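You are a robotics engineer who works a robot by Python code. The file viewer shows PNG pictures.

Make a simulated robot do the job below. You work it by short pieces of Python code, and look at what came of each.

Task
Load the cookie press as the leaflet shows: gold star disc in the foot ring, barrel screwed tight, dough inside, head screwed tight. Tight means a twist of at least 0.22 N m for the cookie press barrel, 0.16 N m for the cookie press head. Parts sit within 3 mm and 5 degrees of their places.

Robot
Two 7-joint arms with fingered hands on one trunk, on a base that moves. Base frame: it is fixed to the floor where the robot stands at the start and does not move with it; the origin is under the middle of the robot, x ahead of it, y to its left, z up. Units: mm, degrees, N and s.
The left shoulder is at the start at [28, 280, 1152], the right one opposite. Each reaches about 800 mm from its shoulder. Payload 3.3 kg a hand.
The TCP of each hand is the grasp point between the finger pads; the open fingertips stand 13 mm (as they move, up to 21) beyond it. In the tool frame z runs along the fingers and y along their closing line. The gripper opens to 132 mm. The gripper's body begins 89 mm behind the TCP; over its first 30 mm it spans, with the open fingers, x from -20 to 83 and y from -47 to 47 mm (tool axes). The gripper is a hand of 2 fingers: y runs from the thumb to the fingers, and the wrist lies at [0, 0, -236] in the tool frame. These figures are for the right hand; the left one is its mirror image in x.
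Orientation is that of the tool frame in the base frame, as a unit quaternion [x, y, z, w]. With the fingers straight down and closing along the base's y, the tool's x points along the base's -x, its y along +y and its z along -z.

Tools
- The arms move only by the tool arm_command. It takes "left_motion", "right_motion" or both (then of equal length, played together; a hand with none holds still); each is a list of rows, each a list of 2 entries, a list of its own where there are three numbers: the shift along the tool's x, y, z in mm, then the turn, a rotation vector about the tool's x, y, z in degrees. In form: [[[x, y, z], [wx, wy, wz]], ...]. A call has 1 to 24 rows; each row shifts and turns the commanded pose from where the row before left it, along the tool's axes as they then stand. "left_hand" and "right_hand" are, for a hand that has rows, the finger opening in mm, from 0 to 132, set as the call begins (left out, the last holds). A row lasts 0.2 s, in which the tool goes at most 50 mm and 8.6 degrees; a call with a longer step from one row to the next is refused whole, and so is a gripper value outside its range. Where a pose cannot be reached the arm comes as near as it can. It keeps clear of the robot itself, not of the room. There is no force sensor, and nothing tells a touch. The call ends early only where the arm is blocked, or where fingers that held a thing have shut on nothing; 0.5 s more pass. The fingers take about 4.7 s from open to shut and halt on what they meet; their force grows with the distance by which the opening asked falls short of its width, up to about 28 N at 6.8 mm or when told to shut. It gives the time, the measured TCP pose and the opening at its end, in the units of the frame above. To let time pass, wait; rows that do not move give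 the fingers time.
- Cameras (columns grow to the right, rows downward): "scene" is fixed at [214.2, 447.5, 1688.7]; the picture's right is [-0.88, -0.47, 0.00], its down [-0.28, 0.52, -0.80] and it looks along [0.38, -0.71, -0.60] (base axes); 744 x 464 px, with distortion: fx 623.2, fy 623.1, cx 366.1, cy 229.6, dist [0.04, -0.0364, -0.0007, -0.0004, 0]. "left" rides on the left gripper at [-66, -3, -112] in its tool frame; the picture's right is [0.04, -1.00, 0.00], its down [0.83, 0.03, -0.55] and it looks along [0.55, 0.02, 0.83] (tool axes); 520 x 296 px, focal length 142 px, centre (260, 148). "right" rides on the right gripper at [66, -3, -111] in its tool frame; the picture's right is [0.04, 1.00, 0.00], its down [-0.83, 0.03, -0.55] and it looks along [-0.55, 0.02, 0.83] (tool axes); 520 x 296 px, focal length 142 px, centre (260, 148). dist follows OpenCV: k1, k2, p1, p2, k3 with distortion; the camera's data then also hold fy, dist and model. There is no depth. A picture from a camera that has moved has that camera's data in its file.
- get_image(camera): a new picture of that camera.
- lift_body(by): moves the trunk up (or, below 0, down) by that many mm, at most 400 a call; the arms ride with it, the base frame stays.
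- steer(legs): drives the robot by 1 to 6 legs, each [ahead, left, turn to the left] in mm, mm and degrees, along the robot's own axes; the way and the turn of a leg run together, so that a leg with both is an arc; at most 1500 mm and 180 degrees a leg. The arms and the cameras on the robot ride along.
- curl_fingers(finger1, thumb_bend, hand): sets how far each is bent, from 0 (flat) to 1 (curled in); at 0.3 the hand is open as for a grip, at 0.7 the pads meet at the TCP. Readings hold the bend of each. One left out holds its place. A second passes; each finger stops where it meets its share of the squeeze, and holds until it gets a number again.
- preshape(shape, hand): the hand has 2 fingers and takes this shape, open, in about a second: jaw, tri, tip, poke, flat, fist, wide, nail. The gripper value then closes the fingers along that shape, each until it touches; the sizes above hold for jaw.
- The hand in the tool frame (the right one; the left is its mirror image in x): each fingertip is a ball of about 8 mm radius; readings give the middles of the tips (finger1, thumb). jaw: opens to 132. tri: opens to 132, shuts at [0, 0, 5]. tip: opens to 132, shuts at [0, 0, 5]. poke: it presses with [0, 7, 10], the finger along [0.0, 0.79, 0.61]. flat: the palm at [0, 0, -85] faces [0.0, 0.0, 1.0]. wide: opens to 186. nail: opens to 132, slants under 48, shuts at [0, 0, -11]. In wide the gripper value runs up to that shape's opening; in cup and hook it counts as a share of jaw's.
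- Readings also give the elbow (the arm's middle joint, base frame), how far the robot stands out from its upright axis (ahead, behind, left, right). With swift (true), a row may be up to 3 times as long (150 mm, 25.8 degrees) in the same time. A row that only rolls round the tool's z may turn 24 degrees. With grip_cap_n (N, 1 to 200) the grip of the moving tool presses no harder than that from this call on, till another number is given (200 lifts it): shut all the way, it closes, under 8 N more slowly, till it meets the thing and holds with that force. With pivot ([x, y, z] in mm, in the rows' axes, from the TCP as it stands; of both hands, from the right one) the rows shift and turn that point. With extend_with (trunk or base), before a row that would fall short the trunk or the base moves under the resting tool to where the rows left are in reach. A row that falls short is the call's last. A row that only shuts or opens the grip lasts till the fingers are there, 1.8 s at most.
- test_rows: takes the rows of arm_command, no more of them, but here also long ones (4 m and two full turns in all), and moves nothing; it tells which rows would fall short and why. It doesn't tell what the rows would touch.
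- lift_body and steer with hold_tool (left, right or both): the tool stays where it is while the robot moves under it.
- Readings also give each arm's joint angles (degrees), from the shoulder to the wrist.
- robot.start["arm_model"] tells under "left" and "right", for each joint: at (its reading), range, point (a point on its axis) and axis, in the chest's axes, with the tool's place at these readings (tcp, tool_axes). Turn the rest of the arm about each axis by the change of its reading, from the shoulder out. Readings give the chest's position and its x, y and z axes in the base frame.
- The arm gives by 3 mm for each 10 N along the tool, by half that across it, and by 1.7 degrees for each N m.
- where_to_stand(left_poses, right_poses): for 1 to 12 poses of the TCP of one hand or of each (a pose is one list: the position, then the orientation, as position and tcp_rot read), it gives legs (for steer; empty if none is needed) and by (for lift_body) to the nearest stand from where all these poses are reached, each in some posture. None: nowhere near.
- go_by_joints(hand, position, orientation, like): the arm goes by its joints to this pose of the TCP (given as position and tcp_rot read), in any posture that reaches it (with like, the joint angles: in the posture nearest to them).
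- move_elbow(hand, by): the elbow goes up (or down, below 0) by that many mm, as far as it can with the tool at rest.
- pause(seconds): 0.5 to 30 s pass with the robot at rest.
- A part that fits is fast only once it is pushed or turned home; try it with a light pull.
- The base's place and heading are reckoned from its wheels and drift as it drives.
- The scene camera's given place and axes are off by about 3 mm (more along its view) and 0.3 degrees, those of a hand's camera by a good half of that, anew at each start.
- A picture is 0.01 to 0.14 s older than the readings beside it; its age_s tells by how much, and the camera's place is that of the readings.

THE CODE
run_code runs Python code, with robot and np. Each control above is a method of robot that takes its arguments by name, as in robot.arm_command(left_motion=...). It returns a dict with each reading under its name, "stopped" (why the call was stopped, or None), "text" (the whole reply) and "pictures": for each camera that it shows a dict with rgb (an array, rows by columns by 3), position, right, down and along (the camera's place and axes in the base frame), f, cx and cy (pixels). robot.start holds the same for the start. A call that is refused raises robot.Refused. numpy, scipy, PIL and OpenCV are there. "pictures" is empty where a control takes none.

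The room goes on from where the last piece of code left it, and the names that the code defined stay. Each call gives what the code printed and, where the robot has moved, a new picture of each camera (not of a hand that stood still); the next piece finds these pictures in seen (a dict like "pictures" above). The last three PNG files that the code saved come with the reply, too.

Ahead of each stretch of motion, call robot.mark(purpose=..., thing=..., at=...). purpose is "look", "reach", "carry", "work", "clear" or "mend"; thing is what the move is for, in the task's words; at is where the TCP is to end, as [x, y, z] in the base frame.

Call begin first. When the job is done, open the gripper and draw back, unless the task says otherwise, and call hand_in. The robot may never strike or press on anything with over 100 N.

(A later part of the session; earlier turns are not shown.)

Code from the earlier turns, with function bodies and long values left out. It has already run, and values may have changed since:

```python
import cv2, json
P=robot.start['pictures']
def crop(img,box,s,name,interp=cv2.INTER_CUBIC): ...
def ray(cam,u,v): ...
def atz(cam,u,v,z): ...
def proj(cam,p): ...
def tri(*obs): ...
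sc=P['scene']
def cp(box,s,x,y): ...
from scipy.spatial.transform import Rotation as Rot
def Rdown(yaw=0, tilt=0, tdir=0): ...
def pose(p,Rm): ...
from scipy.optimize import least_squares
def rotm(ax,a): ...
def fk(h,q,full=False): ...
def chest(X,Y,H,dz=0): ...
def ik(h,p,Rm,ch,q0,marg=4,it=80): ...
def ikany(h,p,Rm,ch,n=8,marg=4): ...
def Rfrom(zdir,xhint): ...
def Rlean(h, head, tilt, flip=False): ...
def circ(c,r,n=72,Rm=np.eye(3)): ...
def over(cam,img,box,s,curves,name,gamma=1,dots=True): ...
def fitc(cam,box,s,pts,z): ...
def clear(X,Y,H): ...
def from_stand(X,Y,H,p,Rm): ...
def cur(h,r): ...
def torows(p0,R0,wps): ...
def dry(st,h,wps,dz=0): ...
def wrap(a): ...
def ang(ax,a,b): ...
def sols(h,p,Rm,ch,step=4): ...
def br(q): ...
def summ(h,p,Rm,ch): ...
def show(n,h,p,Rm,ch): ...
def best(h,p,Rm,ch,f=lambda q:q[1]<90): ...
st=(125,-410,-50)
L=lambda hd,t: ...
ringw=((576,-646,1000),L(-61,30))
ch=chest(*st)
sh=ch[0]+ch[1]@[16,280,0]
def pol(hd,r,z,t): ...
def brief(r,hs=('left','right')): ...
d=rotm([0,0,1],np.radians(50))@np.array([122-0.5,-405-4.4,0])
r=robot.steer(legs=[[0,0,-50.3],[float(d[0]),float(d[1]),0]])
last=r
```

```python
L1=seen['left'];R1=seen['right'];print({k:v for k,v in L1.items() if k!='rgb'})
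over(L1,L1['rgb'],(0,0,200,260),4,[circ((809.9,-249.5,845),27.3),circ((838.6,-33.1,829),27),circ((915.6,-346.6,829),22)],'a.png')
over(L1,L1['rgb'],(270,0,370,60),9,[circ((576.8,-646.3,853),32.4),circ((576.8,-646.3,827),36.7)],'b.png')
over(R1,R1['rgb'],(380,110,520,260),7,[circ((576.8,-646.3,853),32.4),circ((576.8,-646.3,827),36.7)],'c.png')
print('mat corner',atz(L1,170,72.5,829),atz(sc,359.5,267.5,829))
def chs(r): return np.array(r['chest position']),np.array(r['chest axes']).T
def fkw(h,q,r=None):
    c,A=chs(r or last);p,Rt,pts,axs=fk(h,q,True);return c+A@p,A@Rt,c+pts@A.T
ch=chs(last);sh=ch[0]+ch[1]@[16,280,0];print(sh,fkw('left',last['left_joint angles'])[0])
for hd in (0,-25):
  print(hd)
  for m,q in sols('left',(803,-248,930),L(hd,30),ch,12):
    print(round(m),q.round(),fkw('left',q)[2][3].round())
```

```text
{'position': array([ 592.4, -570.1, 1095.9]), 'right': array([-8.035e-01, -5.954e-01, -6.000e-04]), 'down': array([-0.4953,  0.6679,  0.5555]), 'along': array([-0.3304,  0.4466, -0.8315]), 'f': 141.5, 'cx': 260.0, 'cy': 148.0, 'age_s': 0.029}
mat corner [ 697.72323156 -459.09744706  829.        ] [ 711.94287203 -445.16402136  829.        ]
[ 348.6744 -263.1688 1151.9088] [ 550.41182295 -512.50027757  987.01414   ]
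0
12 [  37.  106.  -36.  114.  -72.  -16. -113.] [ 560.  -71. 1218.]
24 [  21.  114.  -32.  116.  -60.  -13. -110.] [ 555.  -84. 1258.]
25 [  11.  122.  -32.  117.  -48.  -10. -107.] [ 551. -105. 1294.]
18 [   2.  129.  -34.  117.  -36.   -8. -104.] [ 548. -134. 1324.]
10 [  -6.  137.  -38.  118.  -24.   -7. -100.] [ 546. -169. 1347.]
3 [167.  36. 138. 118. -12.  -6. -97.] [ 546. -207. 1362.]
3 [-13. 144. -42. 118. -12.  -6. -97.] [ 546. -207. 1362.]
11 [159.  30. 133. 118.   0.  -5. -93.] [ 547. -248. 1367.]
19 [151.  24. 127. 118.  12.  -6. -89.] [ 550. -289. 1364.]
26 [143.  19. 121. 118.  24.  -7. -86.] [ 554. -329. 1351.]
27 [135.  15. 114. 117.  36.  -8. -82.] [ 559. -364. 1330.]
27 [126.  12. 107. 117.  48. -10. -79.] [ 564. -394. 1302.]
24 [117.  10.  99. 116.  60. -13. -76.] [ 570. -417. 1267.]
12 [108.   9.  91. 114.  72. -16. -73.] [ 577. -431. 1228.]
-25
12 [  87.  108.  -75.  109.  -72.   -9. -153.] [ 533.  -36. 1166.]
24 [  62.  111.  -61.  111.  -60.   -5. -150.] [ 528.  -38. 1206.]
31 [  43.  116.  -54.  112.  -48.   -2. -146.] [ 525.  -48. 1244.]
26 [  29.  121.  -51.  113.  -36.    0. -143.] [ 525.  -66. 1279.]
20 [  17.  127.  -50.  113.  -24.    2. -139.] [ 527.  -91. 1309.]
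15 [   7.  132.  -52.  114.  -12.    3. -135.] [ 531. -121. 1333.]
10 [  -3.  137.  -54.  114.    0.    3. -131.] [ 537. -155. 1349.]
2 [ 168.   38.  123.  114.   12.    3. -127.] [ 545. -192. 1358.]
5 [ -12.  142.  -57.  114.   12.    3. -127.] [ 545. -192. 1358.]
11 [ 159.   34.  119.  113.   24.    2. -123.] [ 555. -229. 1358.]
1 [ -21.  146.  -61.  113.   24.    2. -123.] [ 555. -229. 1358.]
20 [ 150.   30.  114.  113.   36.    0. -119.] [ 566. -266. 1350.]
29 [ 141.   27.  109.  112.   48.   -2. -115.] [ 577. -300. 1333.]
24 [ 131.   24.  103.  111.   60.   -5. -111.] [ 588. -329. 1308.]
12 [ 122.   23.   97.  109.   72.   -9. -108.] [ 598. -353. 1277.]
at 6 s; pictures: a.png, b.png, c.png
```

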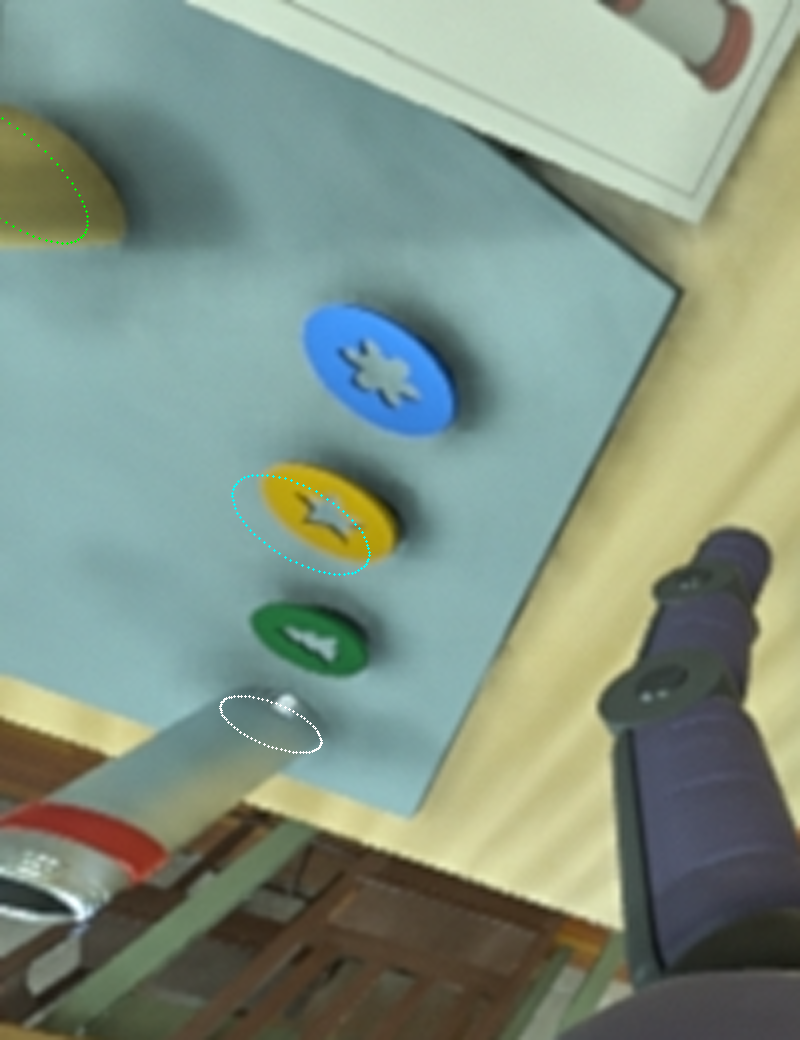

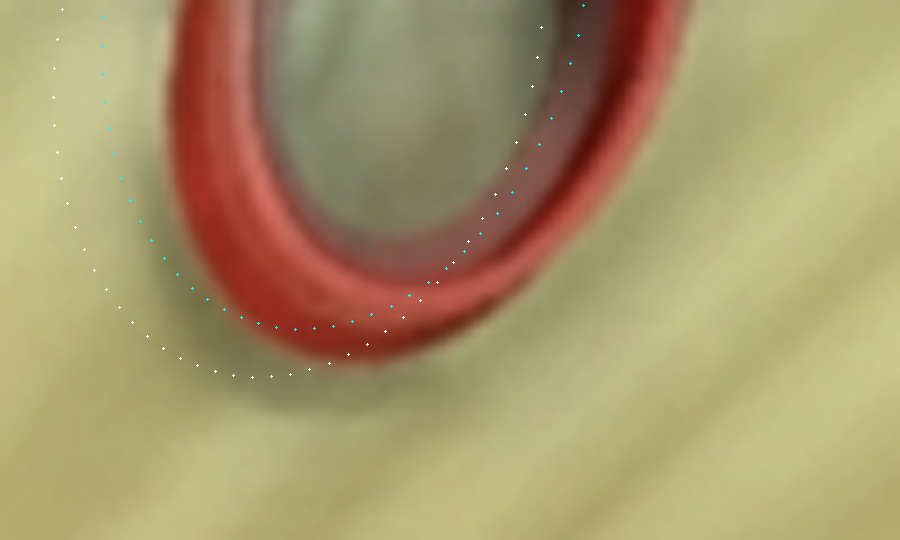

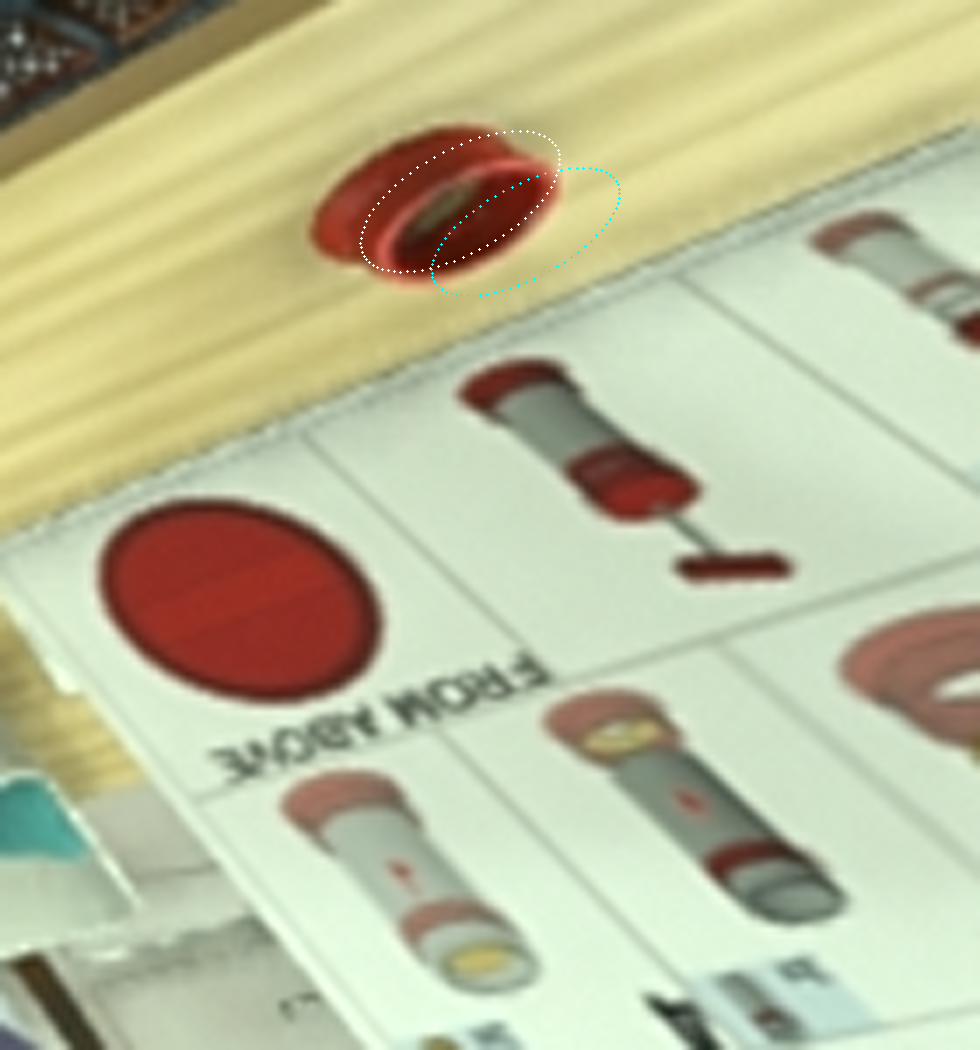

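```python
OFF=np.array([-14,-14,0.])
gold=np.array([796,-264,843.]);ringc=np.array([561,-661,827.]);barrel=np.array([825,-47,829.]);dough=np.array([901,-361,829.]);head=np.array([995,-425,829.])
def test(h,wps,r=None):
    try: t=robot.test_rows(**{h+'_motion':torows(*cur(h,r or last),wps)})['text'].split('\n')[0]
    except robot.Refused as e: t='refused '+str(e)
    return t
up=lambda p,z:np.array([p[0],p[1],z],float)
for t in (30,38,45):
  for dh in (0,-20,-35):
    W=lambda hd,r,z:(pol(hd,r,z,t)[0],L(hd+dh,t))
    print(t,dh,test('left',[W(-30,440,960),(up(gold,930),L(dh,t)),(up(gold,855),L(dh,t)),(up(gold,930),L(dh,t)),W(-30,420,960),(up(ringc,930),L(-61+dh,t)),(up(ringc,870),L(-61+dh,t)),W(-30,420,980),W(0,450,980),(up(barrel,1000),L(24+dh,t)),(up(barrel,940),L(24+dh,t)),W(0,450,1020),W(-30,420,1050),(up(ringc,990),L(-61+dh,t))])[:150])
for hd in (20,45,70,100):
  for t in (30,40): show(f'gold {hd} {t}','left',up(gold,855),L(hd,t),ch)
for hd in (-61,-100,-130): show(f'ring {hd}','left',up(ringc,870),L(hd,30),ch);show(f'ring {hd}','left',up(ringc,1050),L(hd,30),ch)
```

```text
30 0 left hand would fall short: row 2, 3, 4, 5, 9, 10, 11, 12, 13 (row 2: joint 3, 5 at its end (1 is at the shoulder); short by 104.0 mm and 13.0 degrees
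30 -20 left hand would fall short: row 5 (row 5: joint 5 at its end (1 is at the shoulder); short by 98.0 mm and 13.0 degrees; another posture of the arm rea
30 -35 left hand would fall short: row 9, 10, 11, 12, 13 (row 9: joint 5 at its end (1 is at the shoulder); short by 156.0 mm and 21.0 degrees; another postu
38 0 left hand would fall short: row 2, 3, 4, 5, 9, 10, 11, 12, 13 (row 2: joint 3, 5 at its end (1 is at the shoulder); short by 112.0 mm and 14.0 degrees
38 -20 every row is in reach
38 -35 every row is in reach
45 0 left hand would fall short: row 2, 3, 4, 5, 9, 10, 11, 12, 13 (row 2: joint 3, 5 at its end (1 is at the shoulder); short by 116.0 mm and 15.0 degrees
45 -20 every row is in reach
45 -35 every row is in reach
   gold 20 30 Ad 27 [112, 4, 120, 114, 32, -14, -42] | Bd 28 [-28, 117, -3, 112, -56, -20, -76]
   gold 20 40 Ad 21 [108, -2, 125, 120, 20, -27, -33] | Bd 24 [-39, 121, 3, 118, -60, -34, -63]
   gold 45 30 Ad 17 [95, -6, 102, 103, 48, 0, -1] | Au+ 24 [111, 1, 123, 105, 24, 5, -11] | Bd 20 [-46, 127, 11, 101, -64, -6, -49] | Bu 6 [-45, 141, -8, 103, -44, 1, -40]
   gold 45 40 Ad 12 [64, -11, 66, 102, 72, -14, 20] | Au+ 17 [107, -6, 127, 108, 12, 2, -4] | Bd 12 [-54, 134, 13, 103, -68, -12, -37]
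   gold 70 30 Au+ 26 [107, 3, 121, 90, 28, 27, 17] | Bu 10 [-56, 137, 10, 84, -64, 15, -31]
   gold 70 40 Au+ 21 [104, -2, 126, 90, 16, 30, 19] | Bu 2 [-64, 145, 11, 81, -68, 14, -26]
   gold 100 30 Au+ 29 [102, 17, 118, 62, 52, 50, 62]
   gold 100 40 Au+ 27 [96, 18, 120, 48, 56, 62, 72]
   ring -61 Ad 27 [111, 29, -120, 115, -56, -22, -108]
   ring -61 Au- 24 [141, 28, -120, 112, -60, 9, -106]
   ring -100 Ad 36 [101, 45, -108, 106, -48, -3, -168] | Au- 17 [115, 39, -130, 108, -32, 0, -162] | Bu 3 [-63, 143, 45, 108, -28, 1, -160]
   ring -100 Au+ 4 [148, -19, 143, 102, 68, 18, -113] | Au- 29 [136, 40, -118, 104, -52, 23, -156] | Bu 9 [-54, 138, 77, 102, -64, 19, -160]
   ring -130 Au+ 8 [113, -13, 137, 82, 76, 8, -141] | Au- 36 [102, 40, -111, 89, -48, 22, 156] | Bu 1 [-65, 146, 42, 92, -24, 27, 168]
   ring -130 Au+ 1 [138, -6, 146, 78, 80, 32, -126] | Au- 28 [129, 36, -117, 85, -56, 43, 164] | Bu 4 [-59, 143, 80, 81, -72, 37, 156]
at 6 s; pictures: scene
```

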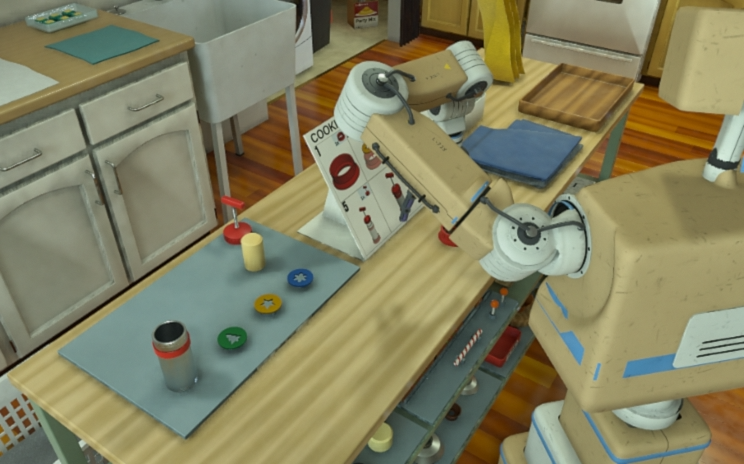

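```python
from scipy.spatial.transform import Slerp
from scipy.ndimage import gaussian_filter1d
def path(p0,R0,wps,v=40,w=7,smooth=0.6,n=None):
    ps=np.array([p0]+[x[0] for x in wps],float);Rs=Rot.from_matrix([R0]+[x[1] for x in wps])
    seg=[max(np.linalg.norm(ps[i+1]-ps[i])/(wps[i][2] if len(wps[i])>2 else v),np.degrees((Rs[i].inv()*Rs[i+1]).magnitude())/w,1e-3) for i in range(len(wps))]
    T=np.r_[0,np.cumsum(seg)];N=n or max(1,int(np.ceil(T[-1]+(1 if T[-1]>2 else 0))))
    wt=np.ones(N)
    if N>=4: wt[0]=wt[-1]=0.5
    ts=np.clip(np.cumsum(wt)/wt.sum()*T[-1],0,T[-1])
    tt=np.linspace(0,T[-1],401);pp=np.stack([np.interp(tt,T,ps[:,k]) for k in range(3)],1)
    if len(wps)>1 and smooth:
        ext=np.vstack([2*pp[0]-pp[:0:-1],pp,2*pp[-1]-pp[-2::-1]]);pp=gaussian_filter1d(ext,smooth/T[-1]*400,axis=0)[400:801]
    sl=Slerp(T,Rs)
    return [(np.array([np.interp(t,tt,pp[:,k]) for k in range(3)]),sl(t).as_matrix()) for t in ts]
LOG=[]
def move(h,wps,hand=None,v=40,w=7,n=None,check=True,smooth=0.6,**kw):
    global last
    p0,R0=cur(h,last);rows=torows(p0,R0,path(p0,R0,wps,v,w,smooth,n))
    assert len(rows)<=24,len(rows)
    if check:
        t=robot.test_rows(**{h+'_motion':rows})['text'].split('\n')[0]
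        if 'every row' not in t: print('NOT MOVED:',t);return None
    a={h+'_motion':rows}
    if hand is not None:a[h+'_hand']=hand
    last=robot.arm_command(**a,**kw);LOG.append(last);print(len(rows),'rows');brief(last,(h,));return last
T=38
W=lambda hd,r,z,dh=-25,t=T:(pol(hd,r,z,t)[0],L(hd+dh,t))
Rg=L(-25,T);pg=gold-Rg[:,2]*13+[0,0,55]
print(test('left',[W(-28,410,965),(pg,Rg),(gold-Rg[:,2]*13,Rg),(pg,Rg),W(-30,420,950),(up(ringc,910),L(-86,T))]))
robot.mark(purpose='reach',thing='gold star disc',at=pg.round().tolist())
r=move('left',[W(-28,410,965),(pg,Rg)],hand=76)
```

```text
every row is in reach
12 rows
t 9.5 stopped None base [111.7, -416.7, -51.3] chest [121.1, -425.1, 1150.7]
  left [791.2, -260.1, 910.6] [0.204, 0.923, -0.071, 0.318] open 74.7 [[-0.2, 45.9, 6.0], [-0.1, -47.0, 4.2]] [110.8, 115.7, -96.8, 120.0, -68.3, -20.1, -155.6] elb [504.2, -19.5, 1114.7]
at 10 s; pictures: scene, left
```

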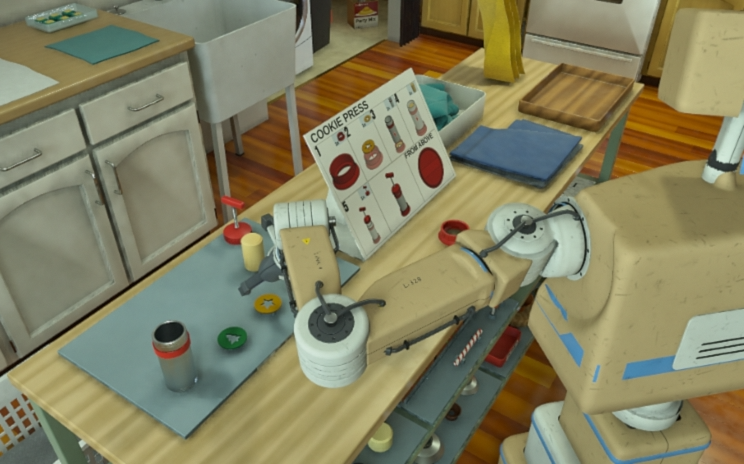

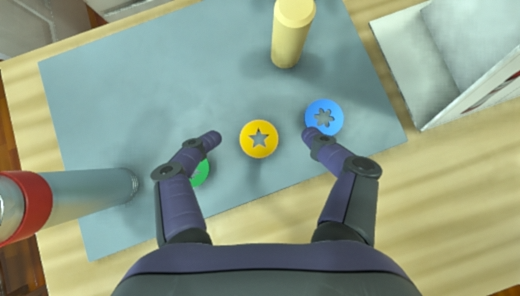

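```python
from scipy.ndimage import map_coordinates
def grab(c,n=3):
    ps=[robot.get_image(camera=c)['pictures'][c] for i in range(n)]
    p=dict(ps[-1]);p['rgb']=np.mean([x['rgb'].astype(float) for x in ps],0).round().astype(np.uint8);return p
L2=grab('left');print({k:v for k,v in L2.items() if k!='rgb'})
def edges(cam,curve,search=2.5,chan=None,sign=0,idx=None):
    img=cam['rgb'].astype(float);uv=proj(cam,curve);tg=np.roll(uv,-1,0)-np.roll(uv,1,0);nr=np.stack([tg[:,1],-tg[:,0]],1);nr/=np.linalg.norm(nr,axis=1)[:,None]
    if ((uv-uv.mean(0))*nr).sum()<0:nr=-nr
    s=np.arange(-search-1,search+1.01,0.1);out=[]
    for i in (range(len(uv)) if idx is None else idx):
        q=uv[i]+s[:,None]*nr[i]
        if q.min()<0 or q[:,0].max()>img.shape[1]-1 or q[:,1].max()>img.shape[0]-1: continue
        v=np.stack([map_coordinates(img[...,k],[q[:,1],q[:,0]],order=1) for k in range(3)],1)
        g=gaussian_filter1d(v,5,axis=0,order=1)
        g=np.linalg.norm(g,axis=1) if chan is None else (np.abs(g@chan) if sign==0 else sign*(g@chan))
        j=10+np.argmax(g[10:-10])
        if 10<j<len(s)-11: out.append(q[j])
    return np.array(out)
def cres(cam,pts,c,r):
    Q=np.array([atz(cam,*p,c[2]) for p in pts]);return np.linalg.norm(Q[:,:2]-np.array(c[:2]),axis=1)-r
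def fit1(cam,pts,z,r=None):
    c0=np.mean([atz(cam,*p,z)[:2] for p in pts],0)
    o=least_squares(lambda v:cres(cam,pts,[v[0],v[1],z],r or v[2]),[*c0,25],loss='soft_l1',f_scale=0.3);return o.x.round(2),round(float(np.std(o.fun)),2),len(pts)
g2=atz(L2,259,138.5,843);print(g2)
e2=edges(L2,circ(g2,27));e1=edges(L1,circ(atz(L1,82,127.5,843),27))
print(fit1(L2,e2,843),fit1(L1,e1,843))
o=least_squares(lambda v:np.r_[cres(L2,e2,v[:3],v[3]),0.5*cres(L1,e1,v[:3],v[3])],[*g2,27]);print(o.x)
print('mat',tri((L1,170,72.5),(L2,408,170)))
p,Rt=cur('left',last);tips=[p+Rt@np.array(t) for t in last['left_fingertips']]
def ball(cam,c,r=8):
    d=c-cam['position'];return circ(c,r,24,Rfrom(d,[1,0,0.1]))
over(L2,L2['rgb'],(180,85,360,200),6,[circ(o.x[:3],o.x[3]),ball(L2,tips[0]),ball(L2,tips[1])],'a.png')
crop(L2['rgb'],(0,140,160,270),6,'b.png')
crop(seen['scene']['rgb'],(225,225,315,325),9,'c.png')
```

```text
{'position': array([ 774.9, -256.1, 1038.8]), 'right': array([-0.4518, -0.8918, -0.0245]), 'down': array([-0.8886,  0.4523, -0.0772]), 'along': array([ 0.0799, -0.0132, -0.9967]), 'f': 141.5, 'cx': 260.0, 'cy': 148.0, 'age_s': 0.034}
[ 803.09482089 -263.45999234  843.        ]
(array([ 803.9 , -262.92,   27.02]), 0.13, 72) (array([ 800.87, -263.21,   26.16]), 0.46, 72)
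[ 803.6111299  -262.72597477  841.78940988   27.00447476]
mat (array([ 681.7, -447.7,  827.6]), [19.7, 19.7])
at 10 s; pictures: a.png, b.png, c.png
```

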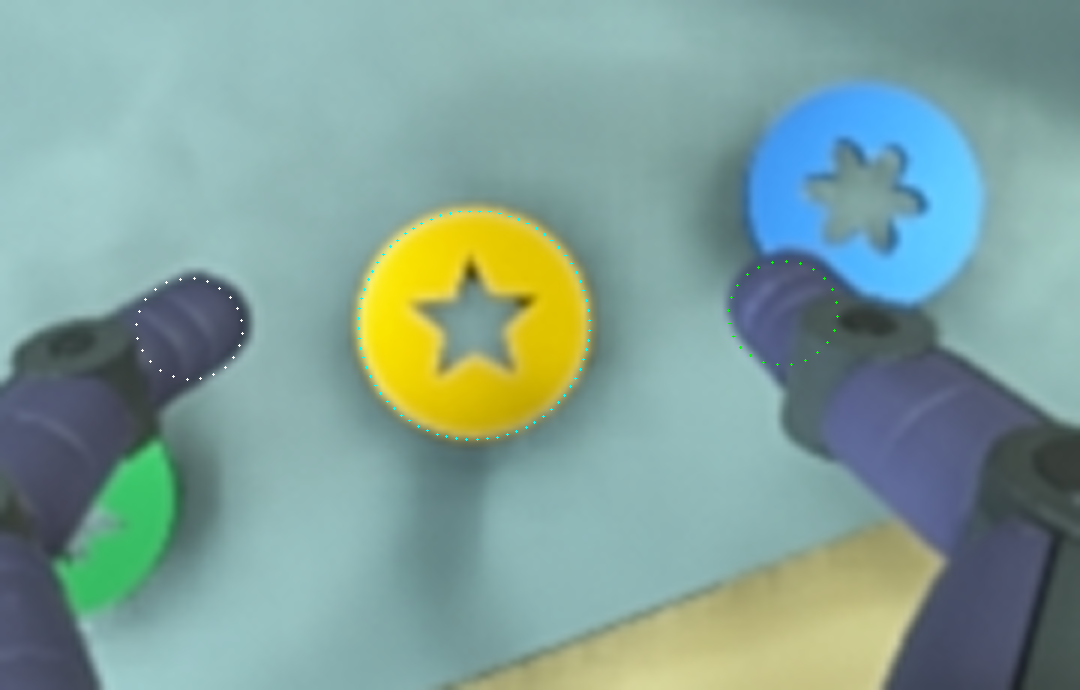

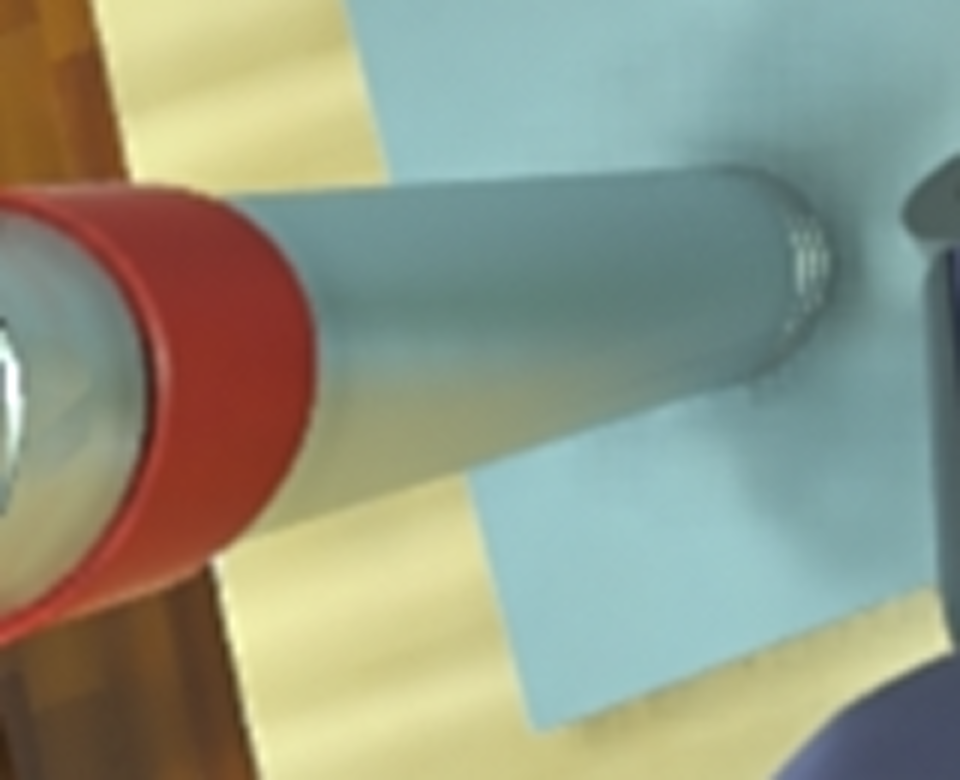

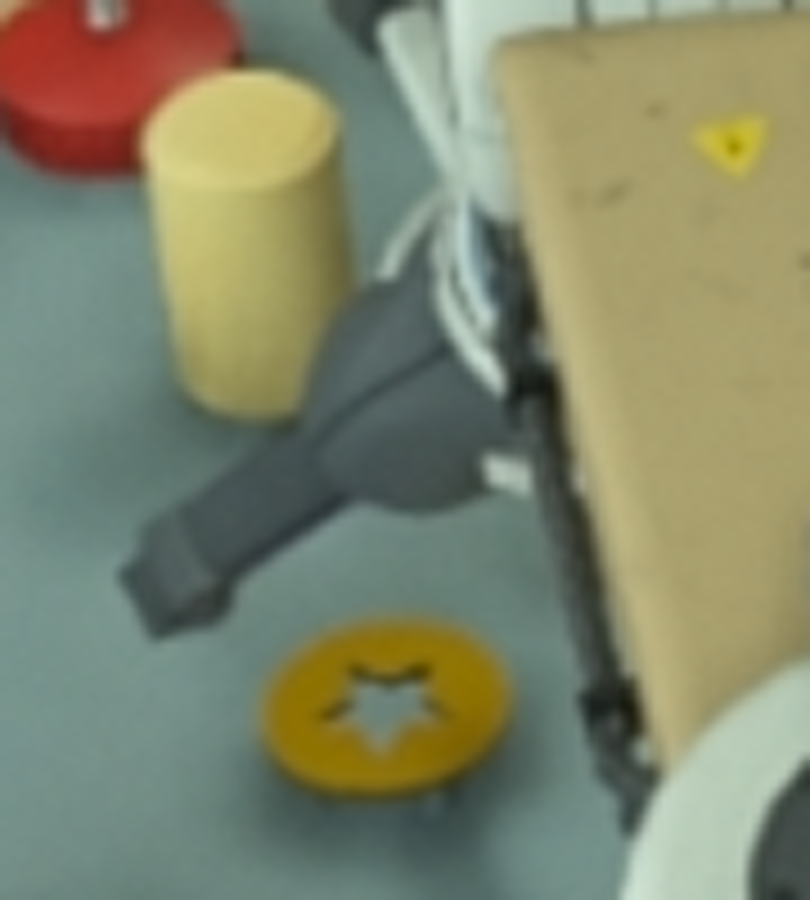

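```python
def fix(c):
    c=dict(c)
    if c['cx']==260: c['cx']=259.5;c['cy']=147.5
    return c
L1=fix(L1);L2=fix(L2);R1=fix(R1)
_g=grab
def grab(c,n=3): return fix(_g(c,n))
crop(L2['rgb'],(340,0,520,170),6,'a.png')
crop(L1['rgb'],(55,65,125,175),10,'b.png',cv2.INTER_LANCZOS4)
crop(L1['rgb'],(150,35,210,95),12,'c.png')
for n,a,b in [('gold',(82,127.5),(259,138.5)),('blue',(94.5,92),(324,117.5))]:
    g=atz(L2,*b,843);e2=edges(L2,circ(g,27));e1=edges(L1,circ(atz(L1,*a,843),27))
    print(n,fit1(L2,e2,843),fit1(L1,e1,843))
    o=least_squares(lambda v:np.r_[cres(L2,e2,v[:3],v[3]),0.5*cres(L1,e1,v[:3],v[4])],[*g,27,27],loss='soft_l1',f_scale=.3);print(o.x)
```

```text
gold (array([ 802.95, -263.22,   27.  ]), 0.14, 72) (array([ 800.04, -262.47,   26.23]), 0.43, 72)
[ 802.82003681 -263.13286407  842.39309348   27.07919743   26.6190831 ]
blue (array([ 787.82, -357.91,   26.89]), 0.88, 67) (array([ 785.16, -355.85,   26.73]), 0.29, 72)
[ 787.43905716 -357.46350074  843.32734945   26.92045379   26.92507336]
at 10 s; pictures: a.png, b.png, c.png
```

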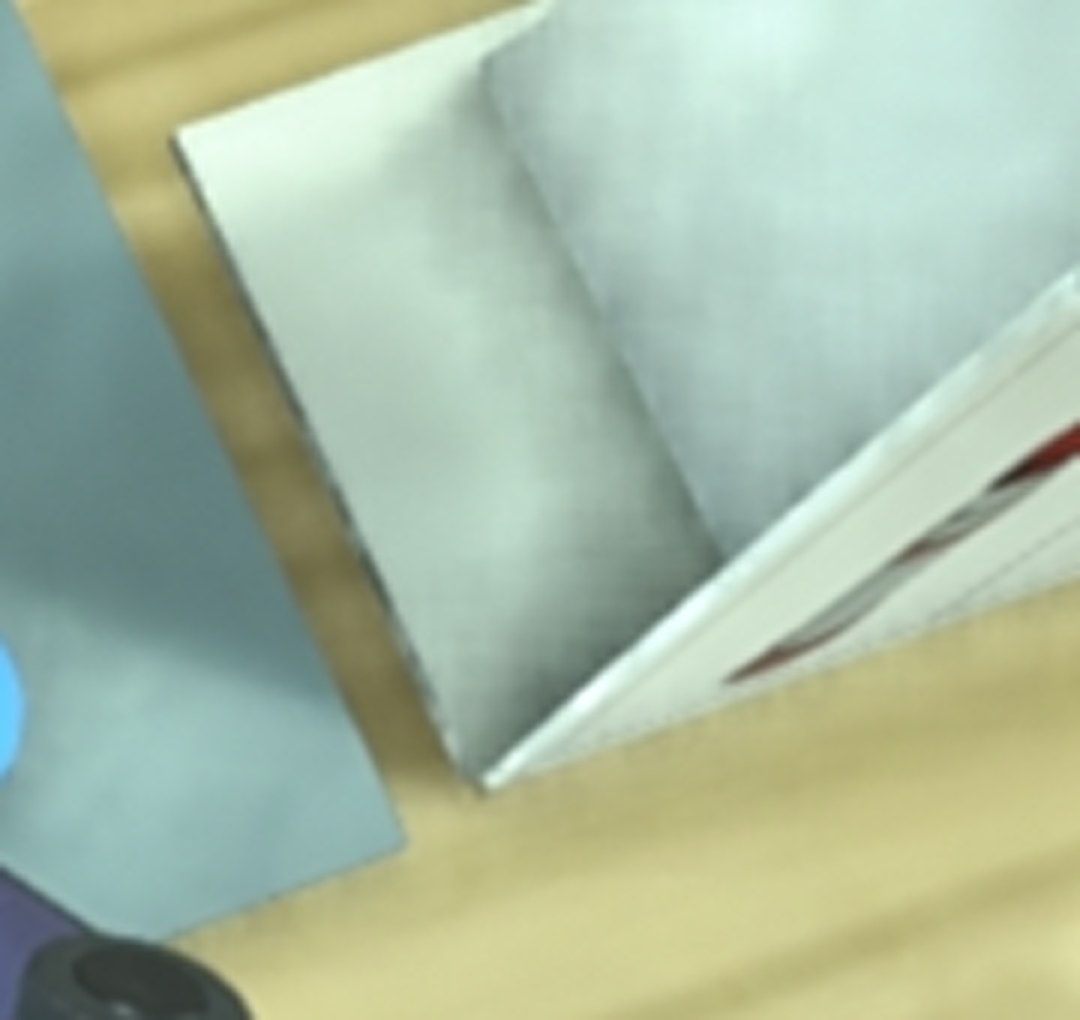

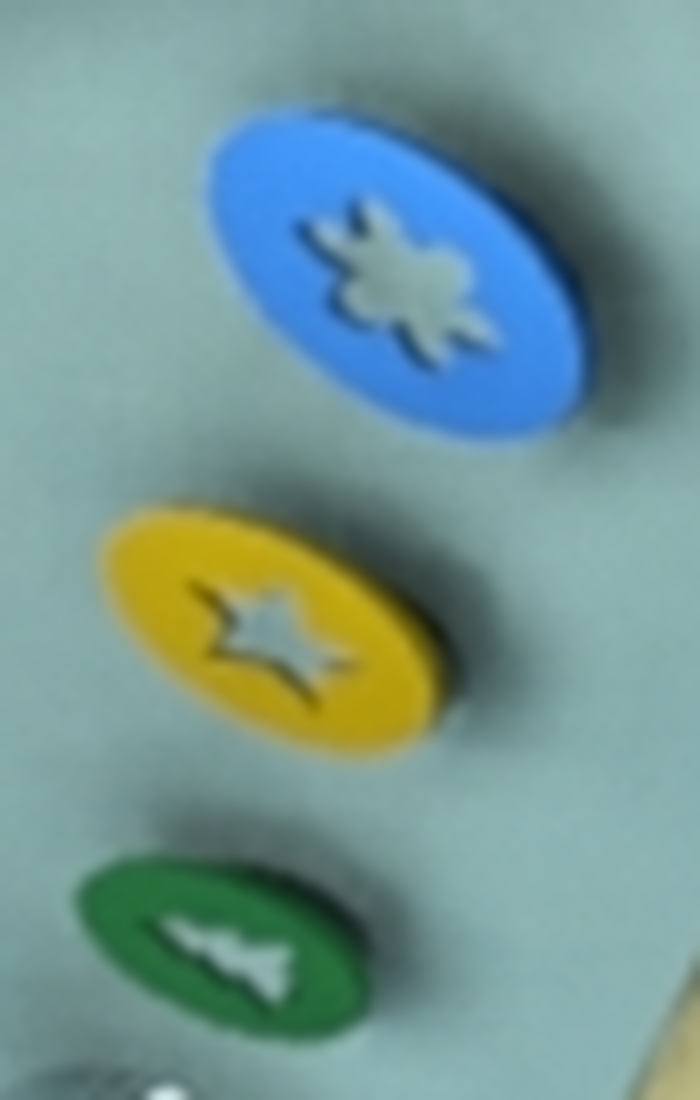

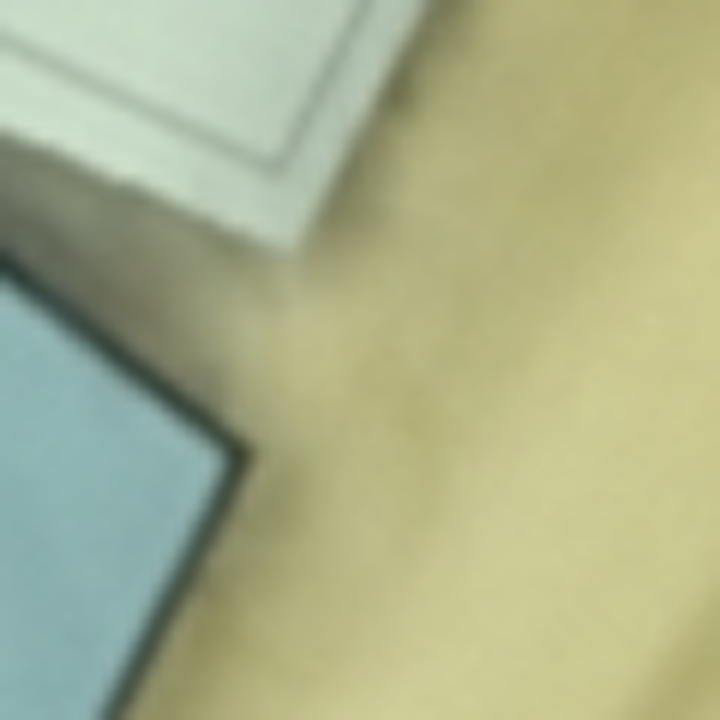

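```python
print('mat',tri((L1,*cp((150,35),12,232,462)),(L2,*cp((340,0),6,407,845))))
print('leaf',tri((L1,*cp((150,35),12,293,258)),(L2,*cp((340,0),6,490,790))))
print('mat2',tri((L1,*cp((0,0),4,415,813)),(L2,*cp((0,140),6,537,730))))
for a,b in [((190,583),(470,253)),((205,655),(408,303)),((318,708),(437,380)),((358,662),(517,376))]:
    print('star',tri((L1,*cp((55,65),10,*a)),(L2,*cp((180,85),6,*b))))
def toolcam(cam,h,r):
    p,Rt=cur(h,r);c=dict(cam);c['position']=Rt.T@(cam['position']-p)
    for k in ('right','down','along'):c[k]=Rt.T@cam[k]
    return c
def fitball(cam,c,a0,a1,r=8.7):
    cv=circ(c,r,72,Rfrom(c-cam['position'],cam['right']));idx=[i%72 for i in range(int(a0/5),int(a1/5)+1)]
    return edges(cam,cv,2.5,idx=idx)
L0=fix(P['left'])
obs=[]
for cam,r,rngs in [(L0,robot.start,[(-160,10),(-190,-20)]),(L2,last,[(-115,45),(-220,-55)])]:
    tc=toolcam(cam,'left',r);print(tc['position'].round(1))
    for t,rg in zip(r['left_fingertips'],rngs):
        e=fitball(tc,np.array(t),*rg);obs.append((tc,np.array(t),e))
def bres(v,obs):
    out=[]
    for tc,t,e in obs:
        for q in e:
            o,d=ray(tc,*q);out.append(np.linalg.norm(np.cross(t-o-v[:3],d))-v[3])
    return np.array(out)
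for ob in (obs[:2],obs[2:],obs):
    o=least_squares(bres,[0,0,0,8.5],args=(ob,),loss='soft_l1',f_scale=.3);tc=ob[0][0]
    print(o.x.round(2),'cam axes',[round(float(o.x[:3]@tc[k]),2) for k in ('right','down','along')],np.std(o.fun).round(2))
```

```text
mat (array([ 700.8, -456.7,  826.6]), [1.9, 1.9])
leaf (array([ 702.7, -484.9,  823.5]), [1.6, 1.6])
mat2 (array([756. ,  47.5, 818.8]), [0.6, 0.6])
star (array([ 815.2, -268.7,  844.3]), [2.4, 2.4])
star (array([ 812.1, -251. ,  843.9]), [1.6, 1.6])
star (array([ 793.5, -249.1,  843.3]), [1.2, 1.2])
star (array([ 786.6, -266.4,  843.5]), [0.4, 0.4])
[ -65.1   -3.3 -112.8]
[ -66.    -3.4 -111.1]
[-0.6   0.75  0.39  8.33] cam axes [-0.77, -0.69, 0.01] 0.24
[-0.26  1.07 -1.96  8.18] cam axes [-1.08, 0.9, -1.75] 0.35
[-0.24  0.95 -0.48  8.16] cam axes [-0.96, 0.1, -0.51] 0.55
at 10 s; pictures: none, as the robot has not moved
```

```python
gold=np.array([803.3,-262.3,843.0]);TIP=np.array([0,-0.4,5.2])
pgg=gold-Rg@TIP
robot.mark(purpose='reach',thing='gold star disc',at=pgg.round().tolist())
r2=last
move('left',[(pgg,Rg)],v=20)
L3=grab('left');r3=last
tc=toolcam(L3,'left',last);print(tc['position'].round(1),tc['along'].round(4),tc['right'].round(4))
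for cam,r in ((L0,robot.start),(L2,r2)):
    tc=toolcam(cam,'left',r);print(tc['position'].round(1),tc['along'].round(4),tc['right'].round(4))
e3=edges(L3,circ(gold,27),4);print(fit1(L3,e3,843.7));e2=edges(L2,circ(gold,27));print(fit1(L2,e2,843.7))
for c in (L2,L3):
    eb=edges(c,circ((787.6,-357.7,843),27),3,chan=np.array([1,0,-1.]),sign=1);print('blue',fit1(c,eb,843))
p,Rt=cur('left',last);tips=[p+Rt@np.array(t) for t in last['left_fingertips']];print(tips)
_=over(L3,L3['rgb'],(130,85,400,200),4,[circ(gold,27),ball(L3,tips[0]),ball(L3,tips[1])],'a.png')
crop(seen['scene']['rgb'],(235,265,315,345),11,'c.png')
```

```text
5 rows
t 10.9 stopped None base [111.7, -416.7, -51.3] chest [120.4, -424.5, 1152.7]
  left [797.8, -260.2, 846.3] [0.206, 0.923, -0.072, 0.317] open 74.7 [[-0.2, 45.9, 6.0], [-0.1, -47.0, 4.2]] [112.7, 116.4, -115.3, 114.8, -50.1, -24.6, -165.6] elb [502.4, -19.3, 1104.4]
[ -66.3   -2.6 -112. ] [0.551  0.0228 0.8343] [ 0.0384 -0.9992  0.0019]
[ -65.1   -3.3 -112.8] [0.5522 0.0233 0.8334] [ 4.310e-02 -9.991e-01 -7.000e-04]
[ -66.    -3.4 -111.1] [0.5527 0.0231 0.8331] [ 4.220e-02 -9.991e-01 -3.000e-04]
(array([ 802.52, -261.81,   26.94]), 0.13, 72)
(array([ 802.83, -263.17,   26.9 ]), 0.16, 72)
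blue (array([ 787.67, -357.56,   27.06]), 0.76, 64)
blue (array([ 787.25, -356.2 ,   27.29]), 0.2, 72)
[array([ 820.82498225, -220.31930887,  841.58505917]), array([ 780.1868357 , -303.86407677,  843.15757361])]
at 11 s; pictures: scene, left, a.png, c.png
```

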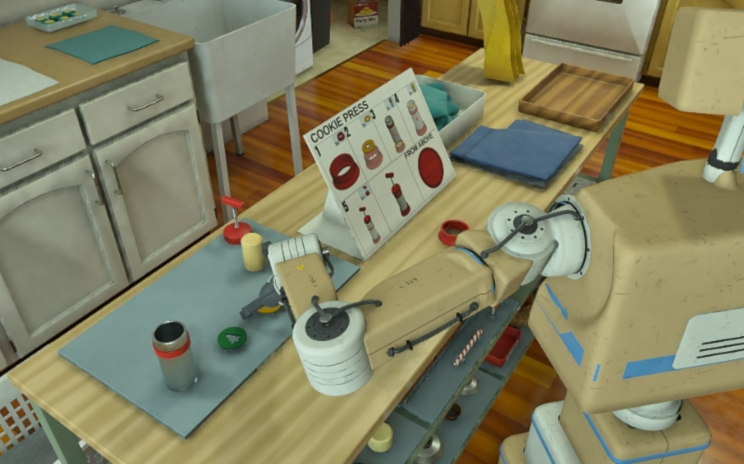

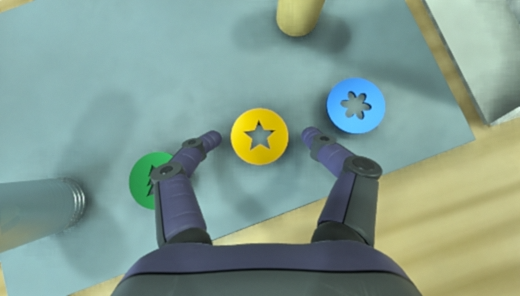

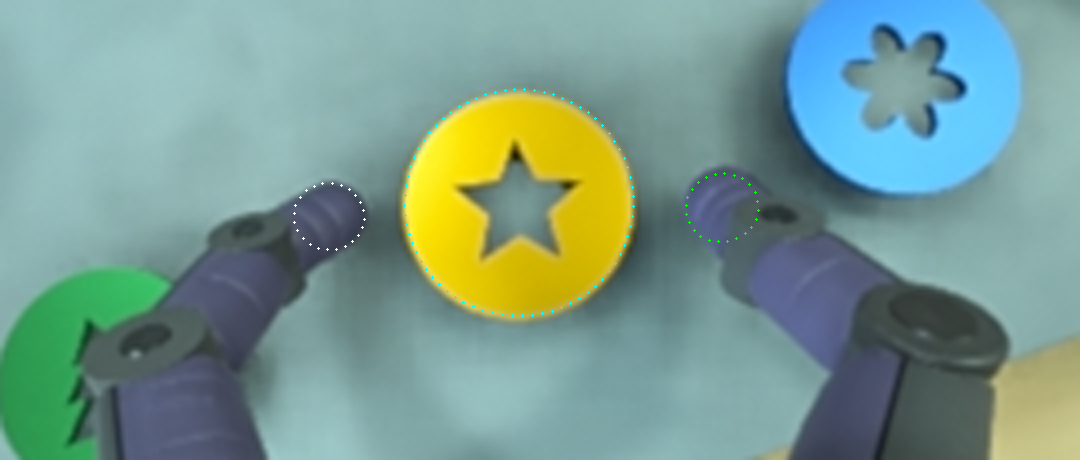

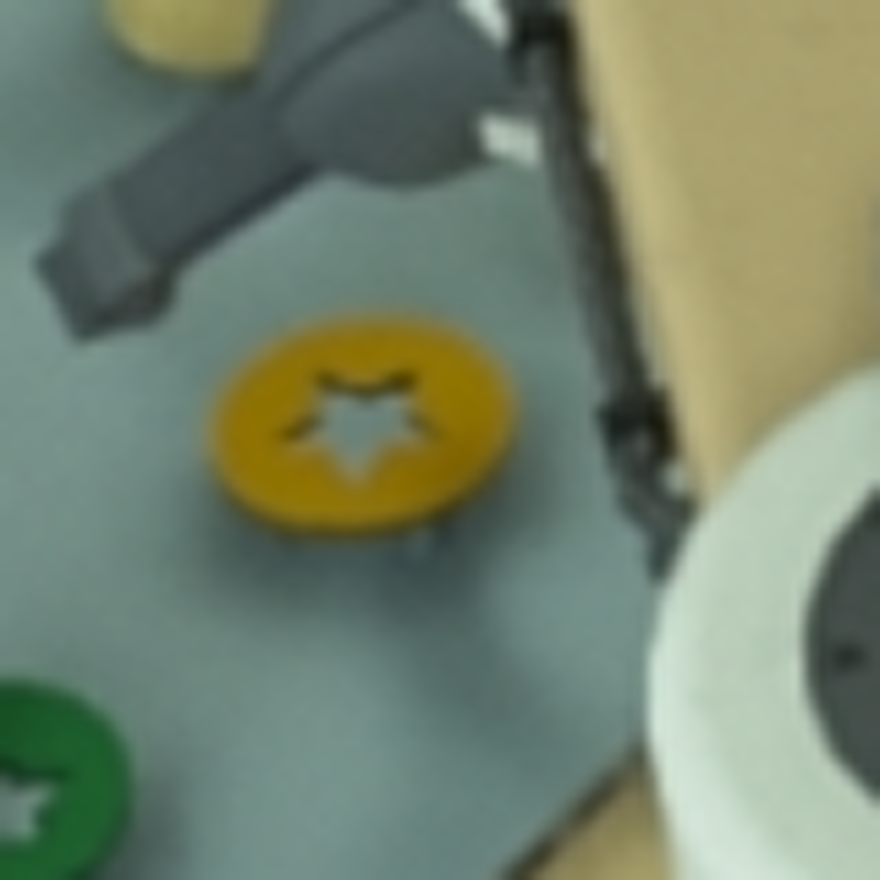

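```python
def grip(h,val,cap=None,d=(0,0,0),n=1):
    global last
    a={h+'_motion':[[[float(x) for x in d],[0,0,0]]]+[[[0,0,0],[0,0,0]]]*(n-1),h+'_hand':val}
    if cap:a['grip_cap_n']=cap
    last=robot.arm_command(**a);LOG.append(last);brief(last,(h,));return last
grip('left',0,7,(0,1.5,0),2)
L4=grab('left')
e4=edges(L4,circ(gold,27),4);print(fit1(L4,e4,843.7))
p,Rt=cur('left',last);tips=[p+Rt@np.array(t) for t in last['left_fingertips']];print(tips)
_=over(L4,L4['rgb'],(180,85,350,200),6,[circ(gold,27),ball(L4,tips[0]),ball(L4,tips[1])],'a.png')
crop(grab('scene')['rgb'],(235,265,315,345),11,'c.png')
```

```text
t 11.8 stopped None base [111.7, -416.7, -51.3] chest [120.4, -424.5, 1152.7]
  left [798.5, -258.8, 846.5] [0.206, 0.923, -0.072, 0.317] open 56.6 [[0.4, 37.1, 5.1], [-0.4, -35.7, 4.4]] [112.6, 116.5, -115.2, 114.6, -50.0, -24.4, -165.8] elb [502.4, -19.3, 1104.4]
(array([ 802.16, -261.33,   26.99]), 0.16, 72)
[array([ 816.84854976, -226.44330415,  842.14627104]), array([ 786.02494165, -292.39333365,  843.35820859])]
at 12 s; pictures: scene, left, a.png, c.png
```

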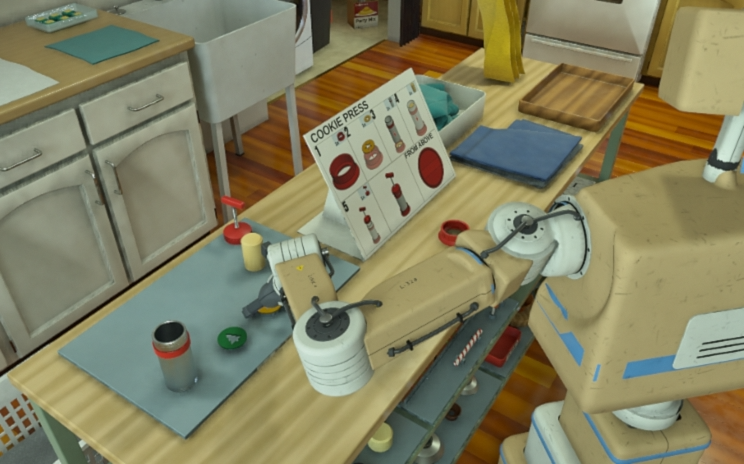

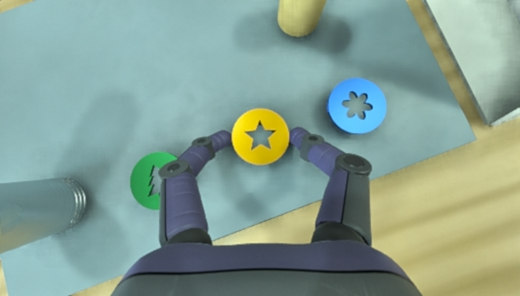

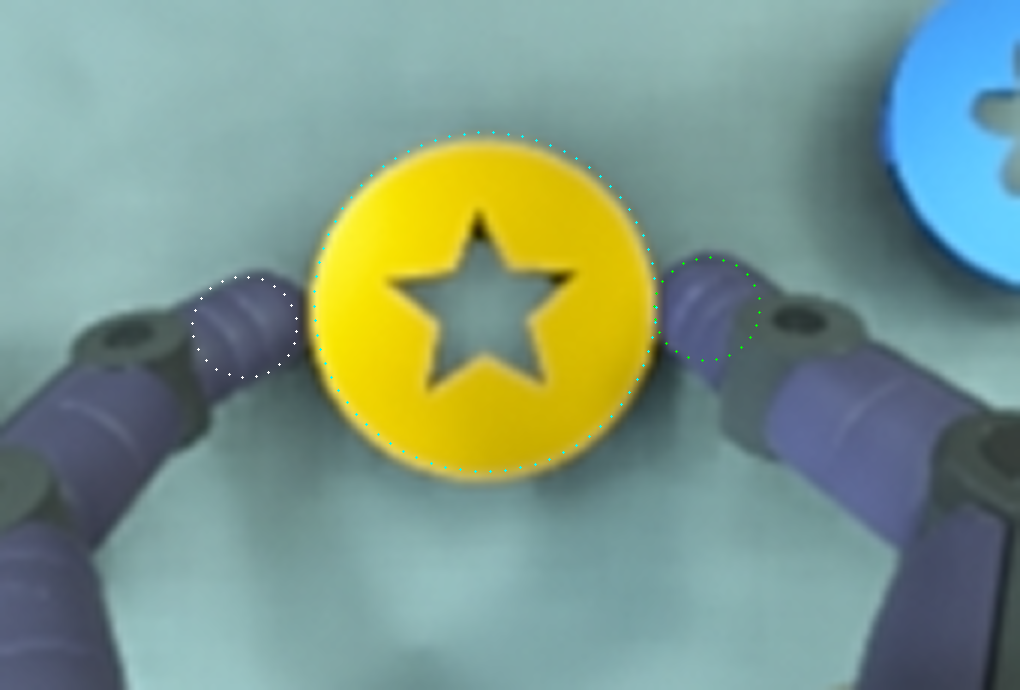

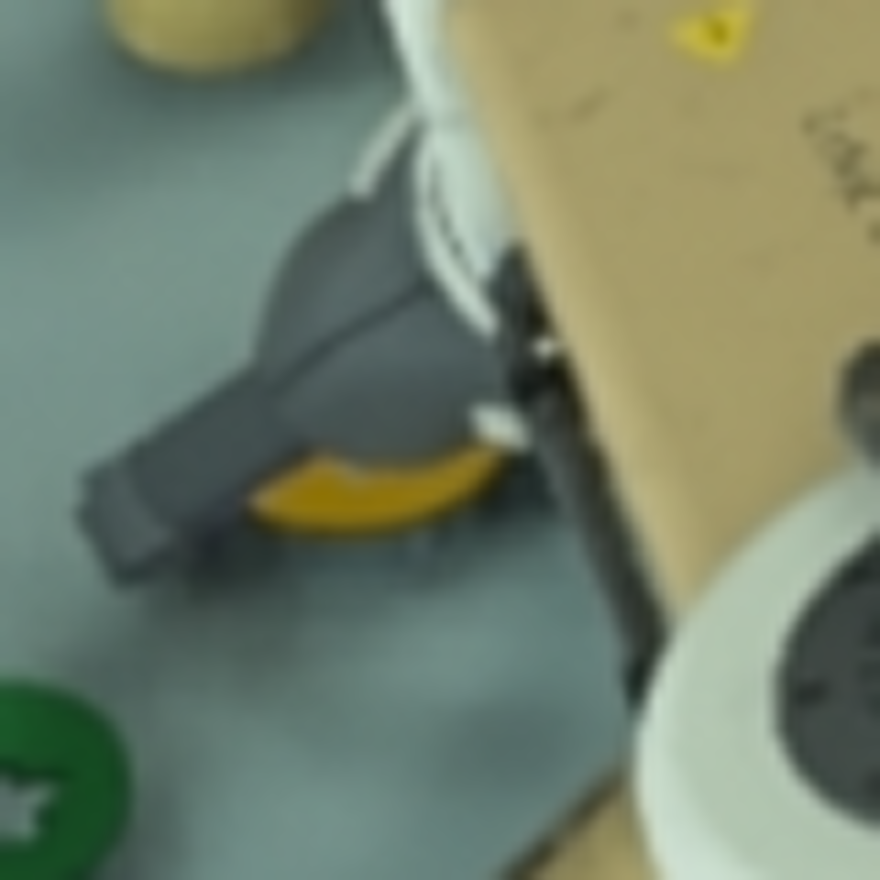

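```python
r4=last
robot.mark(purpose='carry',thing='gold star disc',at=[561,-658,870])
p,Rt=cur('left',last)
move('left',[(p+[0,0,35],Rt)],v=12)
L5=grab('left');p5,_=cur('left',last)
e5=edges(L5,circ(gold+p5-p,27),4);print(fit1(L5,e5,843.7+L5['position'][2]-L4['position'][2]))
crop(L5['rgb'],(180,85,350,200),6,'a.png')
crop(grab('scene')['rgb'],(225,255,315,335),11,'c.png')
```

```text
4 rows
t 13.2 stopped None base [111.7, -416.7, -51.3] chest [120.5, -424.6, 1152.3]
  left [798.4, -260.4, 882.0] [0.204, 0.924, -0.072, 0.316] open 48.7 [[0.8, 32.4, 5.2], [0.2, -31.7, 3.8]] [112.5, 116.2, -105.8, 116.8, -60.1, -22.3, -161.1] elb [501.1, -18.6, 1111.0]
(array([ 802.8 , -260.75,   26.51]), 0.42, 69)
at 13 s; pictures: scene, left, a.png, c.png
```

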